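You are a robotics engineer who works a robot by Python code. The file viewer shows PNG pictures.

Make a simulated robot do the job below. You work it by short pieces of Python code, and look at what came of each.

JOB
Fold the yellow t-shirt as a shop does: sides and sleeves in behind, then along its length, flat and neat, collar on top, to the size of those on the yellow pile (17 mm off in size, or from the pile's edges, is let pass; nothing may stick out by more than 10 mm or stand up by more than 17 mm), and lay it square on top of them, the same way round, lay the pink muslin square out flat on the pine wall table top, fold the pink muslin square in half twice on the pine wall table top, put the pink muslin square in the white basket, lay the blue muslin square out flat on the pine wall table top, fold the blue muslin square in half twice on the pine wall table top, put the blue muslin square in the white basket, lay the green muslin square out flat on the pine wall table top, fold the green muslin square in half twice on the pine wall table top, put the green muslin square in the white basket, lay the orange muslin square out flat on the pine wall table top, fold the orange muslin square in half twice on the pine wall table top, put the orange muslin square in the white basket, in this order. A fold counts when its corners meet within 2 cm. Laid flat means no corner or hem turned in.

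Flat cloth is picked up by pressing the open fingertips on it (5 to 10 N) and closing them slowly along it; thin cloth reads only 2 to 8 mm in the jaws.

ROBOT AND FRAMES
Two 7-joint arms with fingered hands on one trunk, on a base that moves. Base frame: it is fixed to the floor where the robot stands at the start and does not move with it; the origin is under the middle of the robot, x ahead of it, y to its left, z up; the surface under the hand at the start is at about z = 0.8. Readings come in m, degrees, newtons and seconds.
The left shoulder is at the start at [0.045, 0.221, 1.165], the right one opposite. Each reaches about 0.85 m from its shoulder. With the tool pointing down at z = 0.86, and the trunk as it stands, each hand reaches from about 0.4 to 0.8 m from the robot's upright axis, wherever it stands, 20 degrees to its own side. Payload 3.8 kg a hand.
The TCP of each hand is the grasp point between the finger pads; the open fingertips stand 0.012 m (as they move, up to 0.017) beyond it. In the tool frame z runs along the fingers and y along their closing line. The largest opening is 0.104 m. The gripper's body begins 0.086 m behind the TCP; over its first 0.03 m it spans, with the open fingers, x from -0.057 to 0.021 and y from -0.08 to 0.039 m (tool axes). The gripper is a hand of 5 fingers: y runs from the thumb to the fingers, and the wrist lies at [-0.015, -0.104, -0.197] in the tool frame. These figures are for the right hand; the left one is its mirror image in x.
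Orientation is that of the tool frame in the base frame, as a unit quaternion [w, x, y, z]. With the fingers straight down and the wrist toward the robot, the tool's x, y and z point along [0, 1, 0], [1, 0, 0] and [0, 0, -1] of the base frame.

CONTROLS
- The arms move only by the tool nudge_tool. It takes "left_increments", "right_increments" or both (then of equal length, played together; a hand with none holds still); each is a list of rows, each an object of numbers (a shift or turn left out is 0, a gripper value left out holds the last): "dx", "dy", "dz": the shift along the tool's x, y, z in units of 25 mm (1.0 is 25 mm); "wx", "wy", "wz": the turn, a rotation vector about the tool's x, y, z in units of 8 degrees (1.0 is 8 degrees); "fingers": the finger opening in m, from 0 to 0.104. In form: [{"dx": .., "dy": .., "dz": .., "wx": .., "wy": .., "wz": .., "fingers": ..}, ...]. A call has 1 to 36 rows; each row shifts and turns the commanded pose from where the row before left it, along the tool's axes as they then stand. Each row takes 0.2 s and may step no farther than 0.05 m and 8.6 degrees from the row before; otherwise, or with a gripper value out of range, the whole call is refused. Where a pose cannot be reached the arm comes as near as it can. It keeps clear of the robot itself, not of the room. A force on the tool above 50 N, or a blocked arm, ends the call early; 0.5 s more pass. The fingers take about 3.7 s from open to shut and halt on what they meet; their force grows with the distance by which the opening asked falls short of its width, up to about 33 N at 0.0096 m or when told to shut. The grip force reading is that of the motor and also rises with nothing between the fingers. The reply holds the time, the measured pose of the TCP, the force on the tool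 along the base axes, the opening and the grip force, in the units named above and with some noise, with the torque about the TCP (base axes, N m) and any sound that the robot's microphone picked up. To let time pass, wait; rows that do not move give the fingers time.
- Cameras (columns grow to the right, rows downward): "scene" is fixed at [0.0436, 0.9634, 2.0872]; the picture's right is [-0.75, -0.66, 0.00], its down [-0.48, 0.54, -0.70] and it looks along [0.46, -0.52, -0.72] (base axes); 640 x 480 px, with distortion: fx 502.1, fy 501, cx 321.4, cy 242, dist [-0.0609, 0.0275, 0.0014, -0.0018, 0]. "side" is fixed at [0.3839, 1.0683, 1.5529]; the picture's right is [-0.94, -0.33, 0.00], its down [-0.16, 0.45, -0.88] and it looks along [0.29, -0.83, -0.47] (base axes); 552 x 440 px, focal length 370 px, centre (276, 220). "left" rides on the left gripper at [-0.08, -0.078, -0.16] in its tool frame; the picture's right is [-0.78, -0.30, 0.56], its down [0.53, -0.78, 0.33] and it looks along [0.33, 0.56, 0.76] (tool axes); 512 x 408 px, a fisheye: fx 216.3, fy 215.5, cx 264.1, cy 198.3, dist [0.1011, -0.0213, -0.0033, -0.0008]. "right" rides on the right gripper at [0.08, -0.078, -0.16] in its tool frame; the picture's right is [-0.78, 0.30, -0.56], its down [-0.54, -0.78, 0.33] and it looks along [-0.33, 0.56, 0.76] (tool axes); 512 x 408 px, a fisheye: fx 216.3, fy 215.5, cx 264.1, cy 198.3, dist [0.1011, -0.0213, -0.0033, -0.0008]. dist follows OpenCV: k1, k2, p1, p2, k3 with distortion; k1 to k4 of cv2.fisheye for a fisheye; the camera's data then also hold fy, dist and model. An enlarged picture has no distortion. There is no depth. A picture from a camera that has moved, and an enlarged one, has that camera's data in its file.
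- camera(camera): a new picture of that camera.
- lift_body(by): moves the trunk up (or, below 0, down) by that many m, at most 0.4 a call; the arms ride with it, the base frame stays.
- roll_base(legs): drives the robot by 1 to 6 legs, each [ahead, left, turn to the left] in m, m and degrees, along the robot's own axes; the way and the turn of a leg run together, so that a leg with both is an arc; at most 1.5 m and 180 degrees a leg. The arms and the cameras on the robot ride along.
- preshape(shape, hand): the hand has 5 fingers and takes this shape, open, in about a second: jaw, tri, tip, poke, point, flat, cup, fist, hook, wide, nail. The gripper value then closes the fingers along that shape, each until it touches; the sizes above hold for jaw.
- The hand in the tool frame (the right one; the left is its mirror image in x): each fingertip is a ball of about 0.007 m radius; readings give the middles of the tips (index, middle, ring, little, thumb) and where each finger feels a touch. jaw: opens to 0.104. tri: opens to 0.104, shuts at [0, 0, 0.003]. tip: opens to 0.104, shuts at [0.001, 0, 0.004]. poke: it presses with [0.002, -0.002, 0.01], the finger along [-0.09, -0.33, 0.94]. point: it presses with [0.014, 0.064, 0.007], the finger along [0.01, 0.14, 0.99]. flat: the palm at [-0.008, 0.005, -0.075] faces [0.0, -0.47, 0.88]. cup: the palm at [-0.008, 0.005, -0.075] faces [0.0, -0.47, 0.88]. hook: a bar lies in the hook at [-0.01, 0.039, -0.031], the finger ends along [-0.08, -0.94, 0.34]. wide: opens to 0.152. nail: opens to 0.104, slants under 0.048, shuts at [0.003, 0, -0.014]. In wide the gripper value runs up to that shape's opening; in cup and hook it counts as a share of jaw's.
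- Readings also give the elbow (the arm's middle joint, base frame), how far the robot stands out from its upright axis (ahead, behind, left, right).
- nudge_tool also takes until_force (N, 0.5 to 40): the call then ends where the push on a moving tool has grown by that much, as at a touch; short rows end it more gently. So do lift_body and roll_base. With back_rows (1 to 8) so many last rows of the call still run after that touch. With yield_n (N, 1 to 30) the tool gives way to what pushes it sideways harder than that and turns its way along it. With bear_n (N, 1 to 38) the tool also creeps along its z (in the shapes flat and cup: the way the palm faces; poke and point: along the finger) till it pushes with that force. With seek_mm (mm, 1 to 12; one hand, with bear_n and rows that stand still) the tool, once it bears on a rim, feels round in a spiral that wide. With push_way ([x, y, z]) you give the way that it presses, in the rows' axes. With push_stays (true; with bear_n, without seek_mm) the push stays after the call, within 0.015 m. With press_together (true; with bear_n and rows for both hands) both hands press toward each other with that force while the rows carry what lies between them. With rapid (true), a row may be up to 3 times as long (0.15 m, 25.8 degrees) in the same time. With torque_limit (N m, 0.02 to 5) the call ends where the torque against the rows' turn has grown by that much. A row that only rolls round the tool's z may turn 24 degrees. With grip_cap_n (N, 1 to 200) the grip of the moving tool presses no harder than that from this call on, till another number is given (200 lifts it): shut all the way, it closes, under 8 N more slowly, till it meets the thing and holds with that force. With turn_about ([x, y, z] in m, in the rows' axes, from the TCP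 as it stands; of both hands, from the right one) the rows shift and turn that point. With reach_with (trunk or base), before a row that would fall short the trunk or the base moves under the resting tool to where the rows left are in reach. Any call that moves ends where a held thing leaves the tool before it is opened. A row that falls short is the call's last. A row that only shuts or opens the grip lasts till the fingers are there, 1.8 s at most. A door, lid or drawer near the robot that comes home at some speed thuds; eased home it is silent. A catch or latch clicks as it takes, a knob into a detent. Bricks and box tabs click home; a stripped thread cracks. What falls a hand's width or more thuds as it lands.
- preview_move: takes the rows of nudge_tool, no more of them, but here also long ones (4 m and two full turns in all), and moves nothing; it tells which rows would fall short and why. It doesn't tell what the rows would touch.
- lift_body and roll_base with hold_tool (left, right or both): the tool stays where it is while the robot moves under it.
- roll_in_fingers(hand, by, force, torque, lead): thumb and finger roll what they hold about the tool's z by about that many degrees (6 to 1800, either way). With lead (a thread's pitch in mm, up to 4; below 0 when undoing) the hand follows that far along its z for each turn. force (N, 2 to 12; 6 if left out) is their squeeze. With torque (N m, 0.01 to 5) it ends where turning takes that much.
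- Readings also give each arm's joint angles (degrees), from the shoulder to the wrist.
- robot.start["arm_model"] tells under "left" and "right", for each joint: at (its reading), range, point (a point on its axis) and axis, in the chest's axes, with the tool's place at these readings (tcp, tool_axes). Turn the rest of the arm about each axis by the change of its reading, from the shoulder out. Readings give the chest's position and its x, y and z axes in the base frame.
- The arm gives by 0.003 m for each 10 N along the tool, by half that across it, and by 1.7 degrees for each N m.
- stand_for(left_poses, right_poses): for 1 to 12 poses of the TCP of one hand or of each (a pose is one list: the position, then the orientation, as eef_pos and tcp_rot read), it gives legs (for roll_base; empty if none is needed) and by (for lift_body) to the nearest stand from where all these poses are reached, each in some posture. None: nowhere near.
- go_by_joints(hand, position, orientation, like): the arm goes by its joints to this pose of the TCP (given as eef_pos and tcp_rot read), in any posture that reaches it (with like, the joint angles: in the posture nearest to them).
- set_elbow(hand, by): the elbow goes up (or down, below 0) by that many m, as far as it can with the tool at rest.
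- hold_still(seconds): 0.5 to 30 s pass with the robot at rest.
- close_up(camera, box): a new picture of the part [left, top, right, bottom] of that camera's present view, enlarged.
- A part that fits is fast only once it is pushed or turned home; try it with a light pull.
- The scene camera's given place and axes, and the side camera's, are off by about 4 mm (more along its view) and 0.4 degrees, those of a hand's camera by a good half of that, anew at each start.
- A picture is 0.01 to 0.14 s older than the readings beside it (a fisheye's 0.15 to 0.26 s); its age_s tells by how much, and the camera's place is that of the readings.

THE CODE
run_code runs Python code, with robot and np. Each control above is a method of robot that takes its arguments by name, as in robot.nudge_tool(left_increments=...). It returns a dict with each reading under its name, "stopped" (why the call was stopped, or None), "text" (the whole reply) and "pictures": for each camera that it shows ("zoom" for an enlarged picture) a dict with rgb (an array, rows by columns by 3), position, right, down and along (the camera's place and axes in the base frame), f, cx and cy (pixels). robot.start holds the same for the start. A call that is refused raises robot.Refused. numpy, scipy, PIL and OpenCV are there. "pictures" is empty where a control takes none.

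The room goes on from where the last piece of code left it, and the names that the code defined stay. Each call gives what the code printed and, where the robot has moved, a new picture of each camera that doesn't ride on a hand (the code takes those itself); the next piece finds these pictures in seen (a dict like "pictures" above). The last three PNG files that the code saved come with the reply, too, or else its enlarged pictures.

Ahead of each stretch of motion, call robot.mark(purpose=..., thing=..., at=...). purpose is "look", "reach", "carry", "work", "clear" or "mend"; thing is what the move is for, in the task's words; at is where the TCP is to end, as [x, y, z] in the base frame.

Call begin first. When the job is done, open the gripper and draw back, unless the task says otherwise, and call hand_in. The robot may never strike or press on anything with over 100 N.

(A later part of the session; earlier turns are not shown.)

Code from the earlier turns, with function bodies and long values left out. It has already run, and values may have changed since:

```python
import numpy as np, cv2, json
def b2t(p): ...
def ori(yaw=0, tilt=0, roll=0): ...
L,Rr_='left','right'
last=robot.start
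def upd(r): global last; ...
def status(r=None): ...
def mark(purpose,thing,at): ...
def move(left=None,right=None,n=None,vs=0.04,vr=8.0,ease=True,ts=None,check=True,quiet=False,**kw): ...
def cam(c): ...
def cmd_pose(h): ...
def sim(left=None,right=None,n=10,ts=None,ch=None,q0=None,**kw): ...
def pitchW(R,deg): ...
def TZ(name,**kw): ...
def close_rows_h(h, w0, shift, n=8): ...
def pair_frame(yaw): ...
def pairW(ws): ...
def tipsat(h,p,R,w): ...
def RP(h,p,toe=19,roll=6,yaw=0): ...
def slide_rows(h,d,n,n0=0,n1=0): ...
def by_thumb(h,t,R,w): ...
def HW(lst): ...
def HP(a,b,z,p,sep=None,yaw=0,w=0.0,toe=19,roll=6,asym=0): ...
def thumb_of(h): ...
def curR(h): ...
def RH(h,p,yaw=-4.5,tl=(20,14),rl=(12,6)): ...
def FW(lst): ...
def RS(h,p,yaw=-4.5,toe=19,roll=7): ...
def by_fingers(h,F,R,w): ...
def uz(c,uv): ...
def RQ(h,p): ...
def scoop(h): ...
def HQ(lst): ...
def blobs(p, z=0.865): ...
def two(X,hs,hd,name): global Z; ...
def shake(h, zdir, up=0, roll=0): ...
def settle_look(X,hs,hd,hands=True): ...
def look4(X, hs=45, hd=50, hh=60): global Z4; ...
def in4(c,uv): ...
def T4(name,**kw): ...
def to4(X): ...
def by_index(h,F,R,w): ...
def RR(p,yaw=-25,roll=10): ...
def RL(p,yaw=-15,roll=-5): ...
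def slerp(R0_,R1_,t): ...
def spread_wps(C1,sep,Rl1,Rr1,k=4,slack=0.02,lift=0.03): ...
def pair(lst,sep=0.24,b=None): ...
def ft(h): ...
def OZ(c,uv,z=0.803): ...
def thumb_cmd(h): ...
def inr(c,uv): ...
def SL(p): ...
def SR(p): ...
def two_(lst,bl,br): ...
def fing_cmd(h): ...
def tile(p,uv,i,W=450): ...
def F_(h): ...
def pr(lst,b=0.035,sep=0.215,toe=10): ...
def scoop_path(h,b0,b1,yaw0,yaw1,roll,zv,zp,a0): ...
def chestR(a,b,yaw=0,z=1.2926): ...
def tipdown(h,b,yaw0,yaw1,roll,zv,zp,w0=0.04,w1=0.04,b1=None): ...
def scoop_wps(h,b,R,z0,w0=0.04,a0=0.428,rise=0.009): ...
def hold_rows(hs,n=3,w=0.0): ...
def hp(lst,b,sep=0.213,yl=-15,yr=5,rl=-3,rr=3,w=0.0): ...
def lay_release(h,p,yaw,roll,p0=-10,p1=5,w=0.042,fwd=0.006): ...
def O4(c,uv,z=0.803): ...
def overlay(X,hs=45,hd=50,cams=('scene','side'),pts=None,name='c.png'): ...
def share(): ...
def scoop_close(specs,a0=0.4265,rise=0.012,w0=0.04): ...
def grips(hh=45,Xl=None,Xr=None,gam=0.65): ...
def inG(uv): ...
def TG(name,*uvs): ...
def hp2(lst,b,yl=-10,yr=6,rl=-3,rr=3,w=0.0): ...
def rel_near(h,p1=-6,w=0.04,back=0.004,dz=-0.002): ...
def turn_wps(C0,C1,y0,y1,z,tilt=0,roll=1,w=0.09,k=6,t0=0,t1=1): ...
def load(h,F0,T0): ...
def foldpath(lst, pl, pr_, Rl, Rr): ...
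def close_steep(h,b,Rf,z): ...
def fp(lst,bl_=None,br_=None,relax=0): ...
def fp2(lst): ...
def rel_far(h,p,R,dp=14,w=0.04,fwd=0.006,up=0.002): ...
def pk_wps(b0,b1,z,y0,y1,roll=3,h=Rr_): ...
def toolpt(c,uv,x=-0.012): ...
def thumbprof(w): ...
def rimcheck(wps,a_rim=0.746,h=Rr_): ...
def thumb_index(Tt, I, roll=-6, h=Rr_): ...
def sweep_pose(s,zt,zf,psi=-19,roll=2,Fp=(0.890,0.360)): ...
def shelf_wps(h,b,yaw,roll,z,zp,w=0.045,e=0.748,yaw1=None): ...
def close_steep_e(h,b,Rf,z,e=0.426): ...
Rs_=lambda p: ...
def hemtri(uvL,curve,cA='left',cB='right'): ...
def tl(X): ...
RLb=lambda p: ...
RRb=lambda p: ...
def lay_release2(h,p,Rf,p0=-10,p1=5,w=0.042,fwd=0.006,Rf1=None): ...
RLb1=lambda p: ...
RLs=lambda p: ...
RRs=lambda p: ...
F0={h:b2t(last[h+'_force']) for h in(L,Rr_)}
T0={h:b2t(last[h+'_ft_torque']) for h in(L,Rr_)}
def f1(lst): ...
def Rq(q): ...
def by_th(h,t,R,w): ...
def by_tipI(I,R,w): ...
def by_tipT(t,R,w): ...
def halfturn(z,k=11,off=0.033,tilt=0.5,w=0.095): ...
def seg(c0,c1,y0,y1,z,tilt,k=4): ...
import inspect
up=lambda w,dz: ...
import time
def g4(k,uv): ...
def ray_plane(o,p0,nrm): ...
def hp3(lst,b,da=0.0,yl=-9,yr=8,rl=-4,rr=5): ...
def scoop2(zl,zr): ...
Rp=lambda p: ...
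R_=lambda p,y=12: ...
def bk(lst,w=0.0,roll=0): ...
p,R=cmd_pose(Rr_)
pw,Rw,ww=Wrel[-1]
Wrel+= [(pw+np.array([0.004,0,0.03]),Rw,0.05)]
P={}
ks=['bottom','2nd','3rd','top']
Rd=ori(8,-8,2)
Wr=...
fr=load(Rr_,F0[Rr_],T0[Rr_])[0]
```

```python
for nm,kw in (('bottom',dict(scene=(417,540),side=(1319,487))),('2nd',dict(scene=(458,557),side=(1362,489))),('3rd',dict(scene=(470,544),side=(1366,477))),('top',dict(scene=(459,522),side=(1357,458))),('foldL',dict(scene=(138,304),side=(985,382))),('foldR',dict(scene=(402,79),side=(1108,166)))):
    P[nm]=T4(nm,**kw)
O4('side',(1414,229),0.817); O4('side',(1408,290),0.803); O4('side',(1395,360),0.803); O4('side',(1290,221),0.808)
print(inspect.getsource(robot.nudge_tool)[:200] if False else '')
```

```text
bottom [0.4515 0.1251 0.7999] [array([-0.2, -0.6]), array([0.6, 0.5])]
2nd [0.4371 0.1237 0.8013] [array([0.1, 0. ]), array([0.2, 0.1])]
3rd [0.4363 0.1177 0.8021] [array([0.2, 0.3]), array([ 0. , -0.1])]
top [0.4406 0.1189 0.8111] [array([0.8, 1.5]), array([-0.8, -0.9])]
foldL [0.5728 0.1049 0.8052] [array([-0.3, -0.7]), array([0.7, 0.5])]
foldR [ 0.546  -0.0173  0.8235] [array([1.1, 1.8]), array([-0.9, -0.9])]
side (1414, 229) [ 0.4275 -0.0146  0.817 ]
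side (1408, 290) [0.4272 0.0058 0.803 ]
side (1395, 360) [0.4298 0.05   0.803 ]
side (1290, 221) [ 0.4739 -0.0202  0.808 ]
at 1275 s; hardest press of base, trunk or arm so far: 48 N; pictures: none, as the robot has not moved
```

```python
YL,YR=-27,15
bL,bR=0.094,0.006; aL,aR=0.473,0.461
Wr=[by_fingers(Rr_,(0.468,0.048,0.835),ori(5,-2,2),0.048),by_fingers(Rr_,(0.463,0.02,0.845),ori(11,20,3),0.058),by_fingers(Rr_,(aR,bR,0.84),RRs(41),0.064),by_fingers(Rr_,(aR,bR,0.818),RRs(43),0.064)]
Wl=[((0.385,0.28,0.922),ori(-36,26,0),0.045),((0.40,0.21,0.89),ori(-31,33,-1),0.062),by_fingers(L,(aL-0.003,bL+0.025,0.862),RLs(38),0.076),by_fingers(L,(aL,bL,0.816),RLs(38),0.076)]
for w in Wr: print(tipsat(Rr_,*w)[4])
for w in Wl: print(tipsat(L,*w)[[3,4]].tolist())
s1=sim(left=Wl,right=Wr,n=16); print({k:v for k,v in s1[2].items() if v[0]<0.05})
def scoop4(zl,zr):
    return ([by_fingers(L,(aL,bL,zl),RLs(38),0.076),by_fingers(L,(0.452,bL,zl),RLs(49),0.054),by_fingers(L,(0.433,bL,zl),RLs(58),0.03)],
            [by_fingers(Rr_,(aR,bR,zr),RRs(43),0.064),by_fingers(Rr_,(0.447,bR,zr),RRs(52),0.047),by_fingers(Rr_,(0.433,bR,zr),RRs(58),0.03)])
Wl2,Wr2=scoop4(0.8045,0.8065)
s2=sim(left=Wl2,right=Wr2,n=10,q0=s1[3]); print({k:v for k,v in s2[2].items() if v[0]<0.05})
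```

```text
[0.405 0.042 0.839]
[0.395 0.008 0.822]
[ 0.401 -0.007  0.79 ]
[ 0.403 -0.007  0.766]
[[0.426, 0.303, 0.948], [0.364, 0.296, 0.907]]
[[0.443, 0.235, 0.923], [0.373, 0.226, 0.867]]
[[0.479, 0.163, 0.875], [0.404, 0.15, 0.808]]
[[0.482, 0.138, 0.829], [0.407, 0.125, 0.762]]
err {'left': 0.0001, 'right': 0.0002} arm-arm (0.036, 'cam', 'cam', 15) {}
   left [  6.  17. -44.  83. -73. -13.  94.] sw25 E [0.03 0.41 0.99]
   right [  -5.   28.  -33.   90. -105.  -18.  132.] sw38 E [-0.03 -0.21  1.01]
{('left', 'table'): (0.02, 'knuck', 15), ('left', 'pile'): (0.047, 'knuck', 8), ('right', 'table'): (0.021, 'knuck', 15)}
err {'left': 0.0002, 'right': 0} arm-arm (0.027, 'cam', 'cam', 9) {}
   left [  14.   18.  -63.   67. -121.  -44.  151.] sw39 E [0.05 0.41 1.  ]
   right [   2.   29.  -48.   76. -123.  -45.  156.] sw49 E [-0.   -0.22  1.01]
{('left', 'table'): (0.007, 'knuck', 3), ('left', 'body'): (0.042, 'fore', 9), ('right', 'table'): (0.009, 'knuck', 1)}
at 1275 s; hardest press of base, trunk or arm so far: 48 N; pictures: none, as the robot has not moved
```

```python
mark('reach','blue muslin square',Wl2[0][0])
r=move(left=Wl,right=Wr,n=14,quiet=True)
for h in (L,Rr_): F0[h]=b2t(last[h+'_force']); T0[h]=b2t(last[h+'_ft_torque'])
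r=move(left=Wl2[:1],right=Wr2[:1],n=3)
fl=load(L,F0[L],T0[L])[0]; fr=load(Rr_,F0[Rr_],T0[Rr_])[0]
grips(55,Xl=(0.45,0.095,0.8),Xr=(0.44,0.005,0.8))
```

```text
t 1279.7 base [-0.036  0.128] -0.25 chest z 1.278
  left [0.4384 0.1101 0.7812] ytr [-27.1  38.1  -1.8] w 0.0794 g 0.0 F [-0.7  0.2  3.2] E [0.02 0.41 0.99] sw23 [  5  15 -42  81 -83 -11 102]
  right [ 0.4302 -0.0013  0.7831] ytr [14.8 43.2  3. ] w 0.064 g 0.0 F [ 0.  -1.1  2.4] E [-0.03 -0.21  1.01] sw37 [  -4   26  -33   86 -112  -19  138]
left Fz 1.9 load at tool x,y [0.006 0.043]
right Fz 2.0 load at tool x,y [0.006 0.009]
at 1280 s; hardest press of base, trunk or arm so far: 48 N; pictures: scene, side, c.png
```

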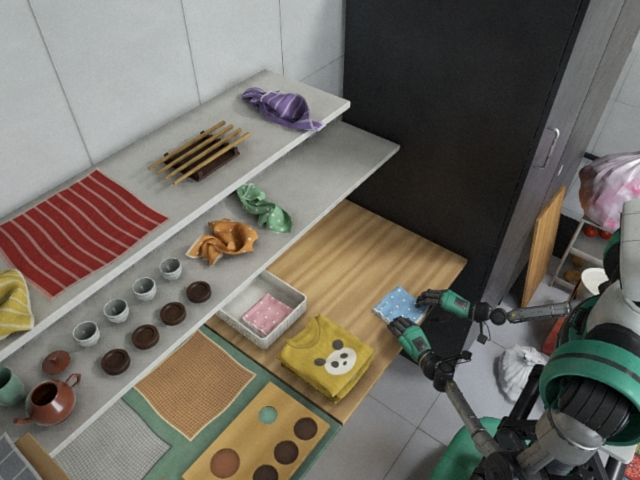

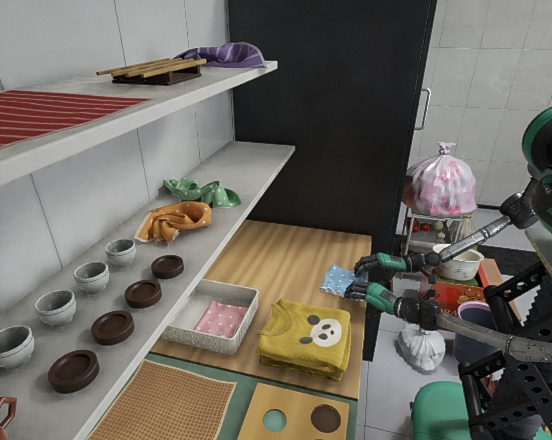

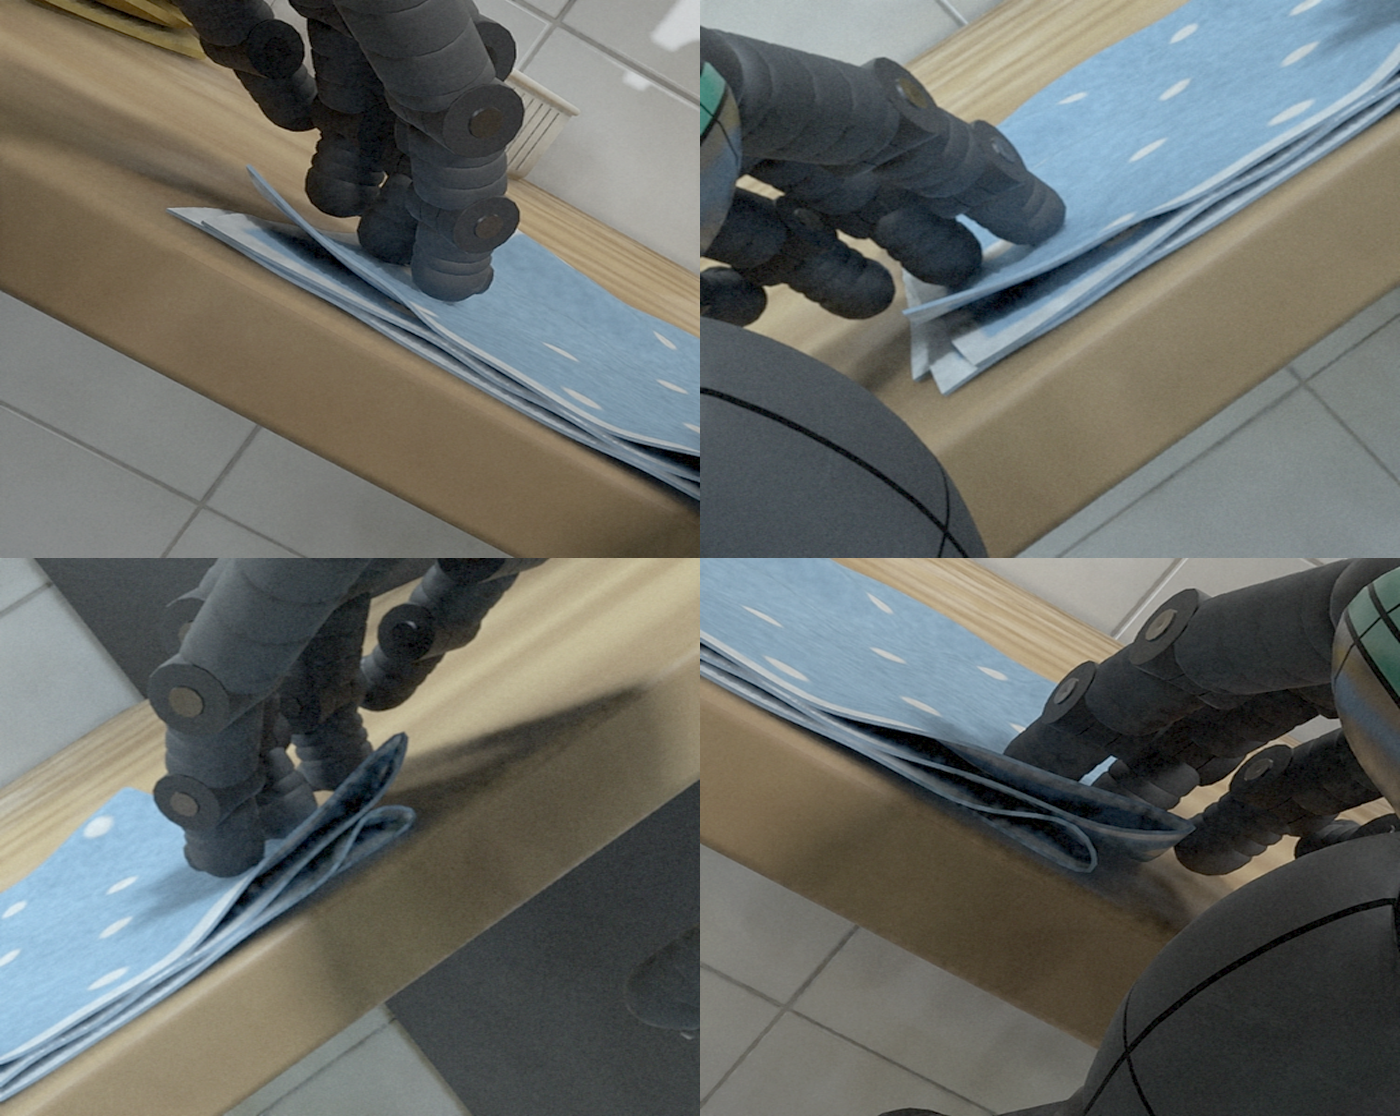

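```python
Wl2,Wr2=scoop4(0.8042,0.8063)
r=move(left=Wl2[1:],right=Wr2[1:],n=10)
for h in (L,Rr_): load(h,F0[h],T0[h])
grips(50,Xl=(0.425,0.095,0.8),Xr=(0.425,0.005,0.8))
```

```text
t 1282.1 base [-0.036  0.128] -0.25 chest z 1.278
  left [0.4192 0.1014 0.7885] ytr [-26.8  58.1  -2.2] w 0.0301 g 0.0 F [-0.6 -0.6  2.9] E [0.06 0.42 1.  ] sw41 [  14   19  -65   67 -119  -45  151]
  right [0.4189 0.0036 0.7908] ytr [14.9 58.1  3.2] w 0.0283 g 0.1 F [ 0.6 -1.2  4.9] E [-0.01 -0.21  1.01] sw47 [   1   28  -46   76 -125  -44  156]
left Fz 1.6 load at tool x,y [-0.005 -0.006]
right Fz 4.5 load at tool x,y [-0.004  0.007]
at 1283 s; hardest press of base, trunk or arm so far: 48 N; pictures: scene, side, c.png
```

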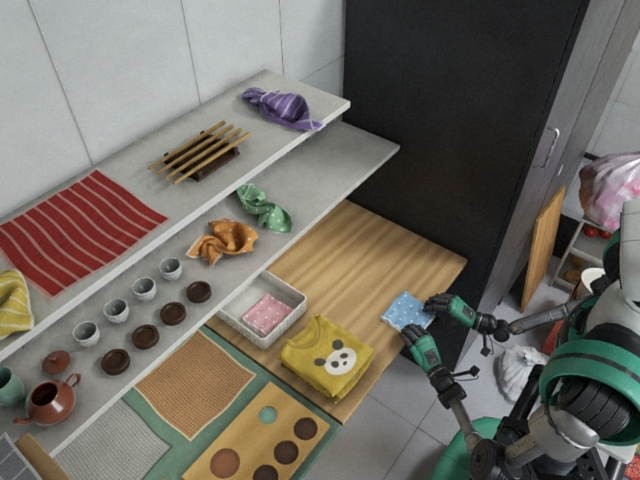

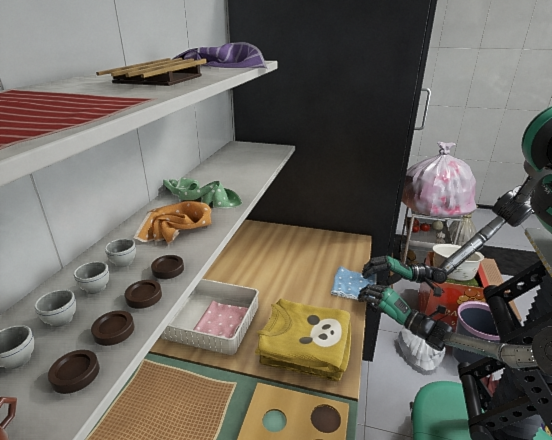

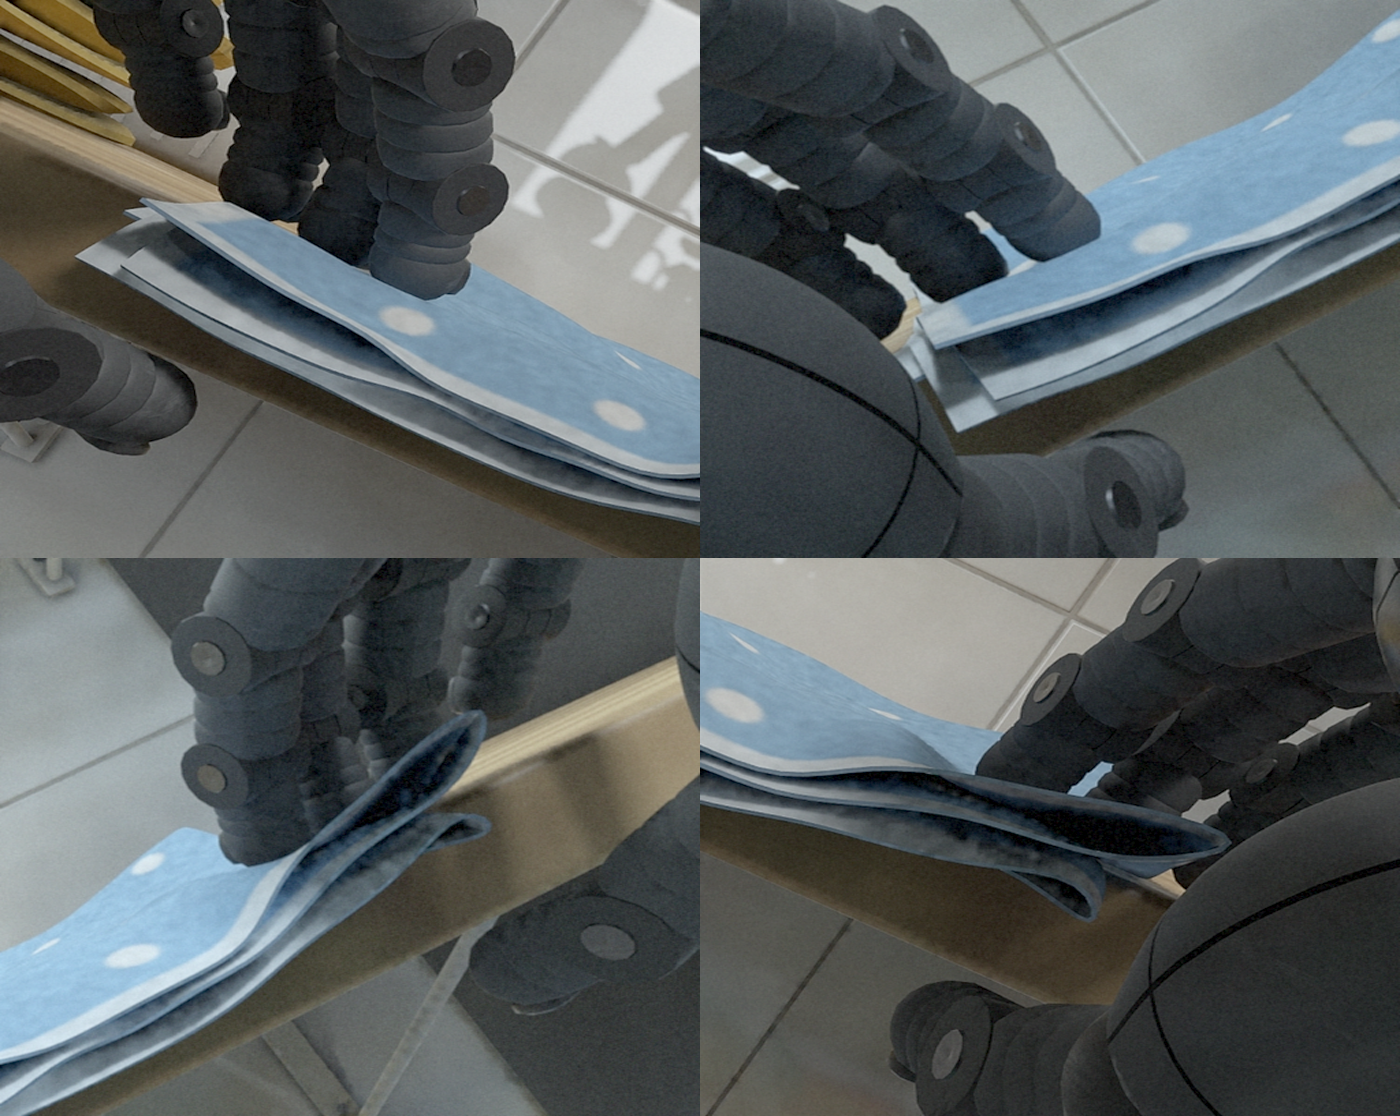

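```python
Wl3=close_steep(L,bL,RLs,0.8048); Wr3=close_steep(Rr_,bR,RRs,0.8072)
r=move(left=Wl3+[Wl3[-1]],right=Wr3+[Wr3[-1]],n=12,ease=False)
time.sleep(0.6)
grips(45)
look4((0.46,0.05,0.81),42,46,100)
```

```text
t 1285.8 base [-0.036  0.128] -0.25 chest z 1.278
  left [0.4187 0.0969 0.8149] ytr [-27.1  49.9  -1.8] w 0.0112 g 6.2 F [-0.9 -0.1  0.8] E [0.03 0.43 1.  ] sw31 [   7   21  -54   83 -108  -27  132]
  right [0.4178 0.0044 0.8177] ytr [15.1 50.   2.9] w 0.0091 g 10.3 F [ 0.2 -0.7  0.3] E [-0.04 -0.23  1.01] sw40 [  -6   30  -36   92 -114  -27  141]
at 1286 s; hardest press of base, trunk or arm so far: 48 N; pictures: scene, side, c.png, a.png, b.png
```

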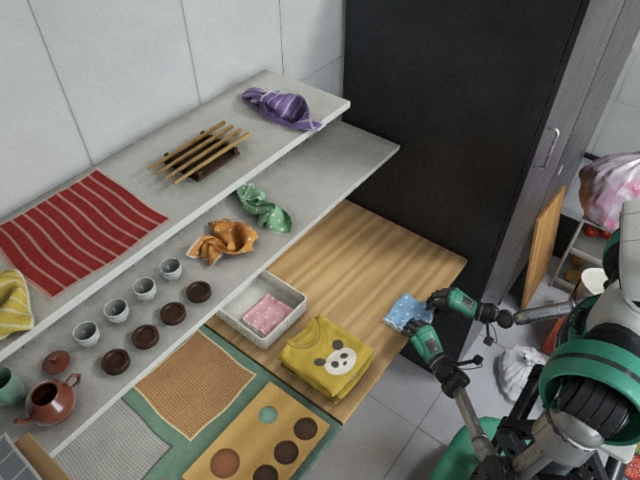

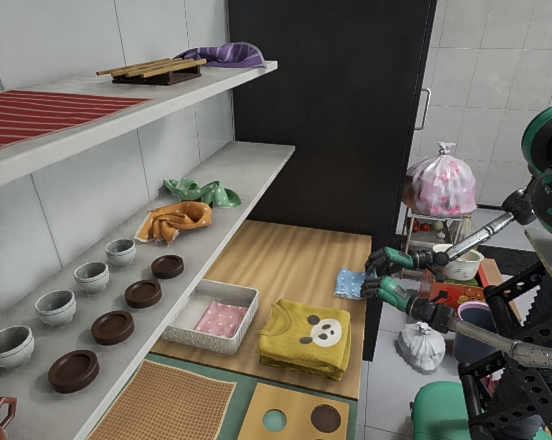

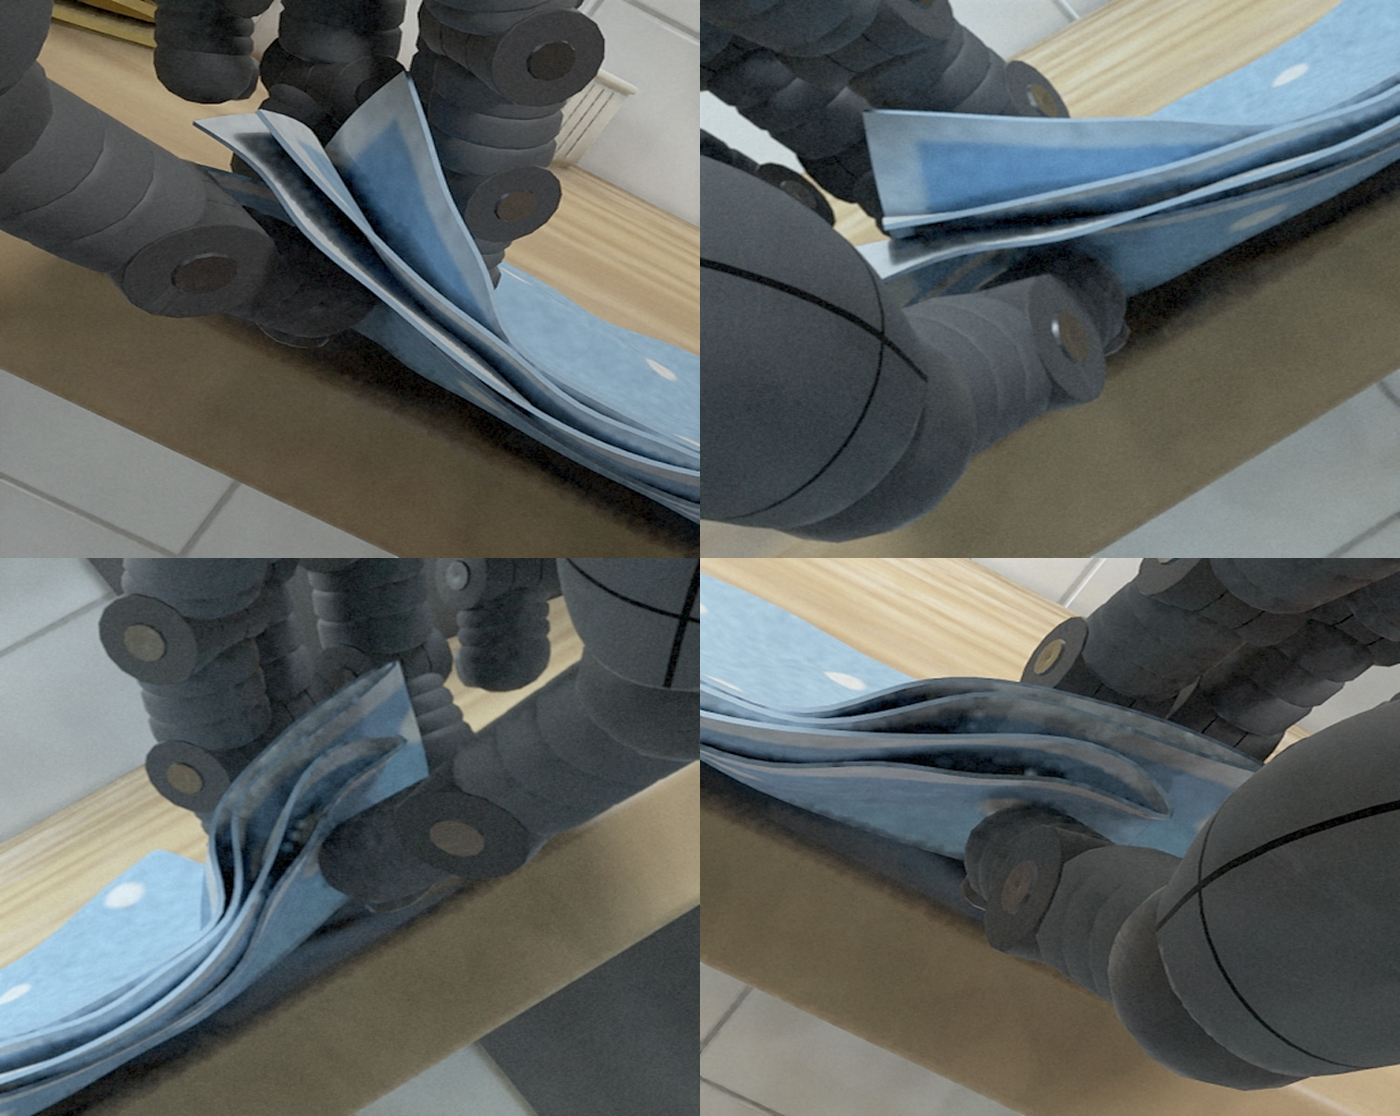

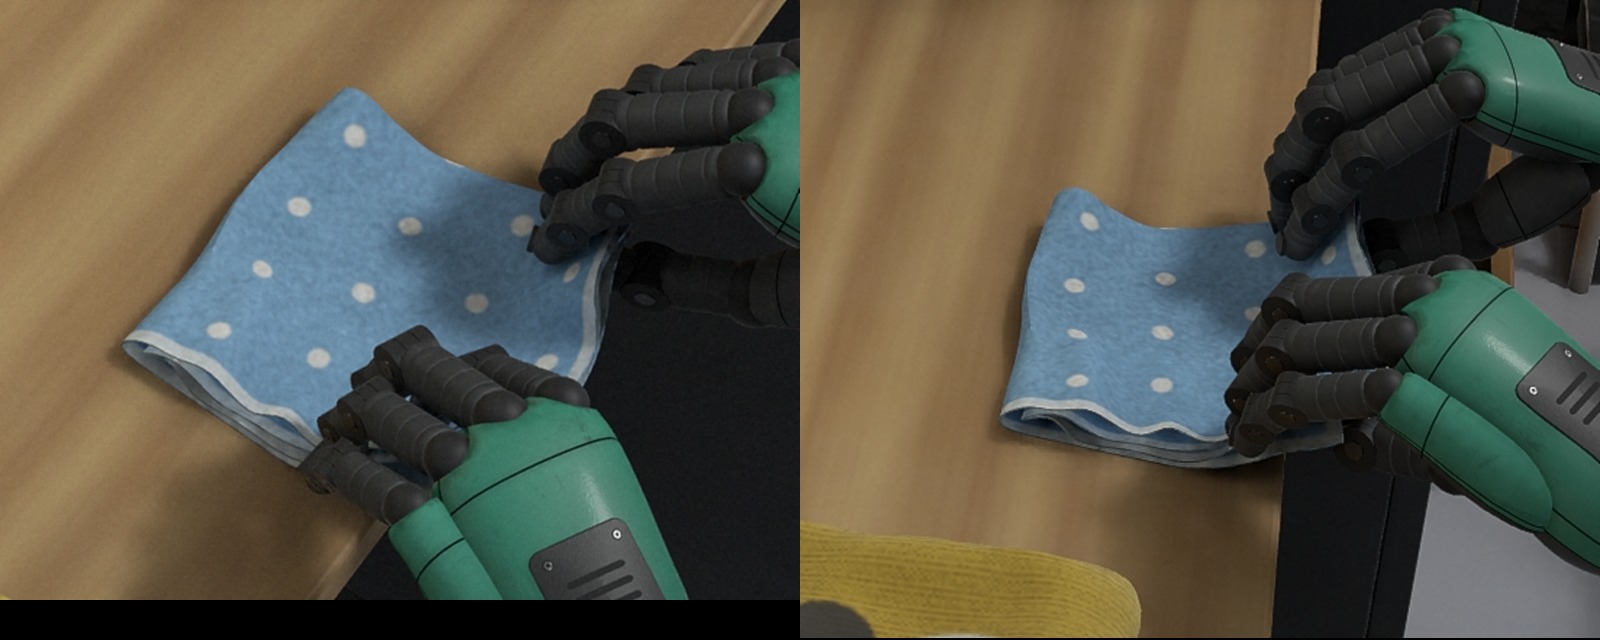

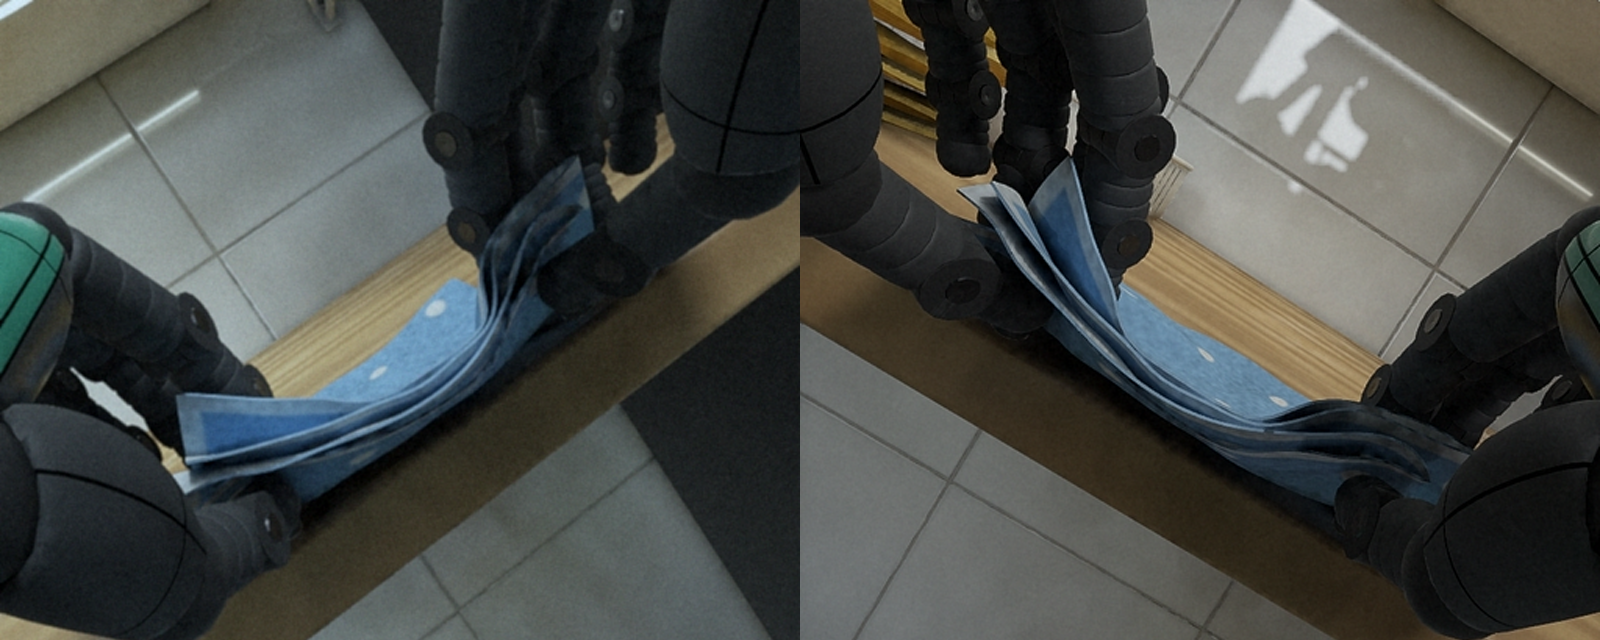

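```python
def two(lst,yl=-31,yr=26,p_ref=50):
    out=dict(left=[],right=[])
    for a,b,z,p,s in lst:
        out['left'].append((np.array([a-0.002,b+s/2-0.002,z-0.002]),pitchW(ori(yl,p_ref,-2),p-p_ref),0.0))
        out['right'].append((np.array([a,b-s/2,z+0.001]),pitchW(ori(yr,p_ref,3),p-p_ref),0.0))
    return out
def boxcheck(W,A=(0.746,0.935),B=(0.230,0.414),zr=0.866):
    for i in range(len(W['left'])):
        s=''
        for h in W:
            p,R,w=W[h][i]; m=1 if h==Rr_ else -1; off=np.array([0.003,0.003,0.003]) if h==L else np.array([0,0,-0.001])
            tp=tipsat(h,p,R,w)+off
            lk=np.array([[-0.046*m,0.015+w/2*0.8,-0.03],[-0.049*m,0.02+w/2*0.6,-0.05]])@R.T+p+off
            pts=np.vstack([tp,lk]); rad=0.0078
            def dist(P_):
                dz=np.maximum(P_[:,2]-zr,0); dl=np.minimum(np.minimum(P_[:,1]-B[0],B[1]-P_[:,1]),np.minimum(P_[:,0]-A[0],A[1]-P_[:,0]))
                return np.where(dl>0,np.hypot(dl,dz),np.hypot(np.maximum(-dl-0.01,0),dz))
            d=dist(pts)-rad; s+=' %s %.3f(%d)'%(h,d.min(),d.argmin())
        print(W['right'][i][0].round(3),s)
lstI=[(0.69,0.322,0.997,30,0.086),(0.745,0.322,0.985,35,0.084),(0.80,0.322,0.965,37,0.082),(0.86,0.322,0.94,39,0.08),(0.893,0.322,0.92,40,0.08),(0.87,0.322,0.895,40,0.08),(0.846,0.322,0.871,39,0.08),(0.826,0.322,0.851,37,0.08)]
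W=two(lstI); rimcheck(W['right']); rimcheck(W['left'],h=L); boxcheck(W)
Wlift=two([(0.424,0.055,0.85,46,0.091),(0.435,0.08,0.92,38,0.088),(0.45,0.128,0.997,30,0.086)],yl=-31,yr=26)
for h,R_s,k in ((L,RLs(50),0),(Rr_,RRs(50),0)):
    p,R,w=Wlift[h][0]; Wlift[h][0]=(p,slerp(pitchW(R_s,-4),R,0.3),w)
s1=sim(**Wlift,n=12); print({k:v for k,v in s1[2].items() if v[0]<0.05})
ch=chestR(0.205,0.322,0,1.278)
s2=sim(**{h:W[h][1:] for h in W},n=28,ch=ch,q0=s1[3]); print({k:v for k,v in s2[2].items() if v[0]<0.05})
```

```text
[0.69  0.279 0.998] p32 rim 0.149 shelf 0.044 pile 0.115
[0.745 0.28  0.986] p36 rim 0.118 shelf 0.032 pile 0.103
[0.8   0.281 0.966] p38 rim 0.100 shelf 0.049 pile 0.110
[0.86  0.282 0.941] p40 rim 0.100 shelf 0.061 pile 0.097
[0.893 0.282 0.921] p41 rim 0.085 shelf 0.068 pile 0.087
[0.87  0.282 0.896] p41 rim 0.058 shelf 0.099 pile 0.054
[0.846 0.282 0.872] p40 rim 0.030 shelf 0.128 pile 0.027
[0.826 0.282 0.852] p38 rim 0.016 shelf 0.148 pile 0.007
[0.688 0.363 0.995] p33 rim 0.146 shelf 0.045 pile 0.112
[0.743 0.362 0.983] p37 rim 0.114 shelf 0.035 pile 0.100
[0.798 0.361 0.963] p39 rim 0.096 shelf 0.052 pile 0.107
[0.858 0.36  0.938] p41 rim 0.098 shelf 0.061 pile 0.094
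[0.891 0.36  0.918] p41 rim 0.084 shelf 0.071 pile 0.086
[0.868 0.36  0.893] p41 rim 0.055 shelf 0.101 pile 0.052
[0.844 0.36  0.869] p41 rim 0.027 shelf 0.129 pile 0.024
[0.824 0.36  0.849] p39 rim 0.010 shelf 0.149 pile 0.005
[0.69  0.279 0.998]  left 0.125(2) right 0.125(2)
[0.745 0.28  0.986]  left 0.106(4) right 0.105(4)
[0.8   0.281 0.966]  left 0.097(2) right 0.096(2)
[0.86  0.282 0.941]  left 0.074(2) right 0.073(2)
[0.893 0.282 0.921]  left 0.053(2) right 0.053(2)
[0.87  0.282 0.896]  left 0.033(3) right 0.032(3)
[0.846 0.282 0.872]  left 0.011(3) right 0.010(3)
[0.826 0.282 0.852]  left 0.002(3) right 0.002(3)
err {'left': 0.0001, 'right': 0.0001} arm-arm (0.027, 'cam', 'cam', 0) {('right', 'body'): (-0.075, 'elbow', 11)}
   left [ 37.  53. -61. 120.   3. -32.  69.] sw69 E [0.11 0.56 1.12]
   right [  -4.  -18.   -4.  120. -160.   56.  154.] sw-21 E [-0.02 -0.    1.  ]
{('left', 'body'): (0.042, 'fore', 0), ('right', 'body'): (-0.075, 'elbow', 11)}
err {'left': 0.0002, 'right': 0.0002} arm-arm (0.056, 'cam', 'cam', 27) {('left', 'shelf'): (0.024, 'palm', 5), ('left', 'basket'): (0.012, 'knuck', 27), ('left', 'pile'): (0.005, 'flange', 27), ('right', 'shelf'): (0.021, 'palm', 5), ('right', 'basket'): (0.015, 'knuck', 27), ('right', 'pile'): (0.025, 'flange', 27), ('right', 'body'): (-0.073, 'elbow', 0)}
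   left [ 33.  21. -50.  63. -11.   3.  57.] sw49 E [0.38 0.63 1.05]
   right [  19.   -5.   -6.   66. -117.   21.  119.] sw-4 E [0.33 0.13 1.01]
{('left', 'shelf'): (0.024, 'palm', 5), ('left', 'basket'): (0.012, 'knuck', 27), ('left', 'pile'): (0.005, 'flange', 27), ('right', 'shelf'): (0.021, 'palm', 5), ('right', 'basket'): (0.015, 'knuck', 27), ('right', 'pile'): (0.025, 'flange', 27), ('right', 'body'): (-0.073, 'elbow', 0)}
at 1286 s; hardest press of base, trunk or arm so far: 48 N; pictures: none, as the robot has not moved
```

```python
TW=dict(yl=-32,yr=29,p_ref=30)
lstI=[(0.69,0.322,0.997,30,0.084),(0.745,0.322,0.985,33,0.082),(0.80,0.322,0.965,35,0.08),(0.86,0.322,0.94,36,0.078),(0.893,0.322,0.92,36,0.077),(0.87,0.322,0.895,35,0.077),(0.847,0.322,0.871,33,0.077),(0.828,0.322,0.852,30,0.077)]
W=two(lstI,**TW); rimcheck(W['right'][-3:]); rimcheck(W['left'][-3:],h=L); boxcheck({h:W[h][-3:] for h in W})
def liftw(b1):
    Wlift=two([(0.424,0.051,0.85,44,0.091),(0.437,(0.051+b1)/2,0.92,34,0.087),(0.45,b1,0.997,30,0.084)],**TW)
    for h,R_s in ((L,RLs(50)),(Rr_,RRs(50))):
        p,R,w=Wlift[h][0]; Wlift[h][0]=(p,slerp(pitchW(R_s,-6),R,0.3),w)
    return Wlift
for b1 in (0.05,0.09):
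    s1=sim(**liftw(b1),n=12); print({k:v for k,v in s1[2].items() if v[0]<0.05})
```

```text
[0.87  0.284 0.896] p34 rim 0.074 shelf 0.071 pile 0.073
[0.847 0.284 0.872] p33 rim 0.053 shelf 0.095 pile 0.049
[0.828 0.284 0.853] p30 rim 0.030 shelf 0.110 pile 0.030
[0.868 0.358 0.893] p34 rim 0.071 shelf 0.072 pile 0.071
[0.845 0.358 0.869] p33 rim 0.051 shelf 0.096 pile 0.046
[0.826 0.358 0.85 ] p30 rim 0.028 shelf 0.111 pile 0.028
[0.87  0.284 0.896]  left 0.040(2) right 0.038(2)
[0.847 0.284 0.872]  left 0.019(3) right 0.017(3)
[0.828 0.284 0.853]  left 0.007(3) right 0.006(3)
err {'left': 0.0001, 'right': 0.0002} arm-arm (0.025, 'cam', 'cam', 0) {('right', 'body'): (0.015, 'elbow', 11)}
   left [ 39.  36. -63. 115.   4. -45.  52.] sw56 E [0.15 0.5  1.08]
   right [  -1.   -0.    1.  122. -146.   60.  151.] sw-0 E [-0.01 -0.09  0.98]
{('left', 'body'): (0.038, 'fore', 1), ('right', 'body'): (0.015, 'elbow', 11)}
err {'left': 0.0002, 'right': 0.0002} arm-arm (0.025, 'cam', 'cam', 0) {('right', 'body'): (-0.024, 'elbow', 11)}
   left [ 39.  44. -63. 118.   6. -41.  54.] sw62 E [0.13 0.53 1.1 ]
   right [  -1.   -7.   -3.  121. -154.   60.  150.] sw-9 E [-0.01 -0.05  0.99]
{('left', 'body'): (0.039, 'fore', 1), ('right', 'body'): (-0.024, 'elbow', 11)}
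at 1286 s; hardest press of base, trunk or arm so far: 48 N; pictures: none, as the robot has not moved
```

```python
q0={L:np.array(last['left_joint angles']),Rr_:np.array([10,41,-60,92,-92,-42,135.])}
for b1 in (0.05,0.09,0.128):
    s1=sim(**liftw(b1),n=12,q0=q0); print({k:v for k,v in s1[2].items() if v[0]<0.05})
    ch=chestR(0.205,0.322+0.128-b1,0,1.278)
    s2=sim(**{h:W[h][1:] for h in W},n=28,ch=ch,q0=s1[3]); print({k:v for k,v in s2[2].items() if v[0]<0.05}); print()
```

```text
err {'left': 0.0001, 'right': 0} arm-arm (0.023, 'cam', 'cam', 0) {}
   left [ 39.  36. -63. 115.   4. -45.  52.] sw56 E [0.15 0.5  1.08]
   right [ 52.  66. -76. 122.   4. -27.  71.] sw85 E [ 0.09 -0.35  1.19]
{('left', 'body'): (0.038, 'fore', 1)}
err {'left': 0.0002, 'right': 0.0002} arm-arm (0.045, 'cam', 'cam', 27) {('left', 'shelf'): (0.015, 'palm', 6), ('left', 'basket'): (0.019, 'knuck', 27), ('left', 'pile'): (0.03, 'flange', 27), ('right', 'shelf'): (0.013, 'palm', 5), ('right', 'basket'): (0.021, 'knuck', 27)}
   left [ 44.  14. -64.  60.   3. -11.  47.] sw55 E [0.43 0.66 1.07]
   right [ 47.  36. -72.  69.  -3.  -3.  67.] sw76 E [0.41 0.03 1.11]
{('left', 'shelf'): (0.015, 'palm', 6), ('left', 'basket'): (0.019, 'knuck', 27), ('left', 'pile'): (0.03, 'flange', 27), ('right', 'shelf'): (0.013, 'palm', 5), ('right', 'basket'): (0.021, 'knuck', 27), ('right', 'pile'): (0.043, 'flange', 27)}

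err {'left': 0.0002, 'right': 0} arm-arm (0.023, 'cam', 'cam', 0) {}
   left [ 39.  44. -63. 118.   6. -41.  54.] sw62 E [0.13 0.53 1.1 ]
   right [ 51.  59. -75. 121.   4. -33.  70.] sw80 E [ 0.11 -0.33  1.17]
{('left', 'body'): (0.039, 'fore', 0)}
err {'left': 0.0002, 'right': 0.0002} arm-arm (0.045, 'cam', 'cam', 27) {('left', 'shelf'): (0.015, 'palm', 6), ('left', 'basket'): (0.019, 'knuck', 27), ('left', 'pile'): (0.03, 'flange', 27), ('right', 'shelf'): (0.013, 'palm', 5), ('right', 'basket'): (0.021, 'knuck', 27)}
   left [ 45.  20. -66.  63.   7. -10.  47.] sw60 E [0.42 0.66 1.08]
   right [ 47.  31. -72.  68.  -4.  -7.  66.] sw72 E [0.41 0.01 1.1 ]
{('left', 'shelf'): (0.015, 'palm', 6), ('left', 'basket'): (0.019, 'knuck', 27), ('left', 'pile'): (0.03, 'flange', 27), ('right', 'shelf'): (0.013, 'palm', 5), ('right', 'basket'): (0.021, 'knuck', 27), ('right', 'pile'): (0.043, 'flange', 27)}

err {'left': 0.0001, 'right': 0.0001} arm-arm (0.023, 'cam', 'cam', 0) {}
   left [ 39.  52. -63. 120.   8. -36.  55.] sw68 E [0.12 0.56 1.13]
   right [ 51.  52. -75. 120.   3. -39.  68.] sw75 E [ 0.13 -0.31  1.15]
{('left', 'body'): (0.039, 'fore', 0)}
err {'left': 0.0002, 'right': 0.0002} arm-arm (0.045, 'cam', 'cam', 27) {('left', 'shelf'): (0.015, 'palm', 6), ('left', 'basket'): (0.019, 'knuck', 27), ('left', 'pile'): (0.03, 'flange', 27), ('right', 'shelf'): (0.013, 'palm', 5), ('right', 'basket'): (0.021, 'knuck', 27)}
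   left [ 45.  26. -68.  66.  10.  -7.  46.] sw66 E [0.42 0.65 1.09]
   right [ 47.  26. -71.  67.  -5. -10.  66.] sw68 E [ 0.42 -0.    1.09]
{('left', 'shelf'): (0.015, 'palm', 6), ('left', 'basket'): (0.019, 'knuck', 27), ('left', 'pile'): (0.03, 'flange', 27), ('right', 'shelf'): (0.013, 'palm', 5), ('right', 'basket'): (0.021, 'knuck', 27), ('right', 'pile'): (0.043, 'flange', 27)}
at 1286 s; hardest press of base, trunk or arm so far: 48 N; pictures: none, as the robot has not moved
```

```python
mark('carry','blue muslin square',(0.45,0.09,0.997))
r=upd(robot.set_elbow(hand='right',by=0.04)); status()
s1=sim(**liftw(0.09),n=12)
if s1[2][('right','body')][0]>0.04:
    r=move(**liftw(0.09),n=16)
    time.sleep(1.0)
    look4((0.47,0.09,0.94),48,52,110)
```

```text
t 1287.4 base [-0.036  0.128] -0.25 chest z 1.278
  left [0.4187 0.0968 0.8147] ytr [-27.1  49.9  -1.8] w 0.0109 g 6.7 F [-0.9 -0.1  0.9] E [0.03 0.43 1.  ] sw31 [   7   21  -54   83 -108  -27  132]
  right [0.4175 0.0032 0.8178] ytr [15.1 49.8  3. ] w 0.0053 g 14.4 F [ 0.  -0.7  0.5] E [ 0.04 -0.27  1.05] sw68 [ 14  43 -66  92 -88 -45 135]
err {'left': 0.0001, 'right': 0} arm-arm (0.026, 'cam', 'cam', 0) {}
   left [ 39.  44. -63. 118.   6. -41.  54.] sw62 E [0.13 0.53 1.1 ]
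   right [ 55.  60. -79. 121.   3. -33.  73.] sw82 E [ 0.12 -0.33  1.18]
t 1291.1 base [-0.036  0.128] -0.25 chest z 1.279
  left [0.4482 0.1296 0.9945] ytr [-31.9  29.8  -2. ] w 0.0046 g 6.3 F [-0.5  0.   0.8] E [0.13 0.53 1.1 ] sw62 [ 39  44 -63 118   6 -41  54]
  right [0.45   0.049  0.9978] ytr [29.1 29.8  2.8] w 0.0028 g 14.4 F [ 0.2 -1.1  0.4] E [ 0.12 -0.33  1.18] sw82 [ 55  60 -79 121   3 -33  72]
at 1291 s; hardest press of base, trunk or arm so far: 48 N; pictures: scene, side, a.png, b.png
```

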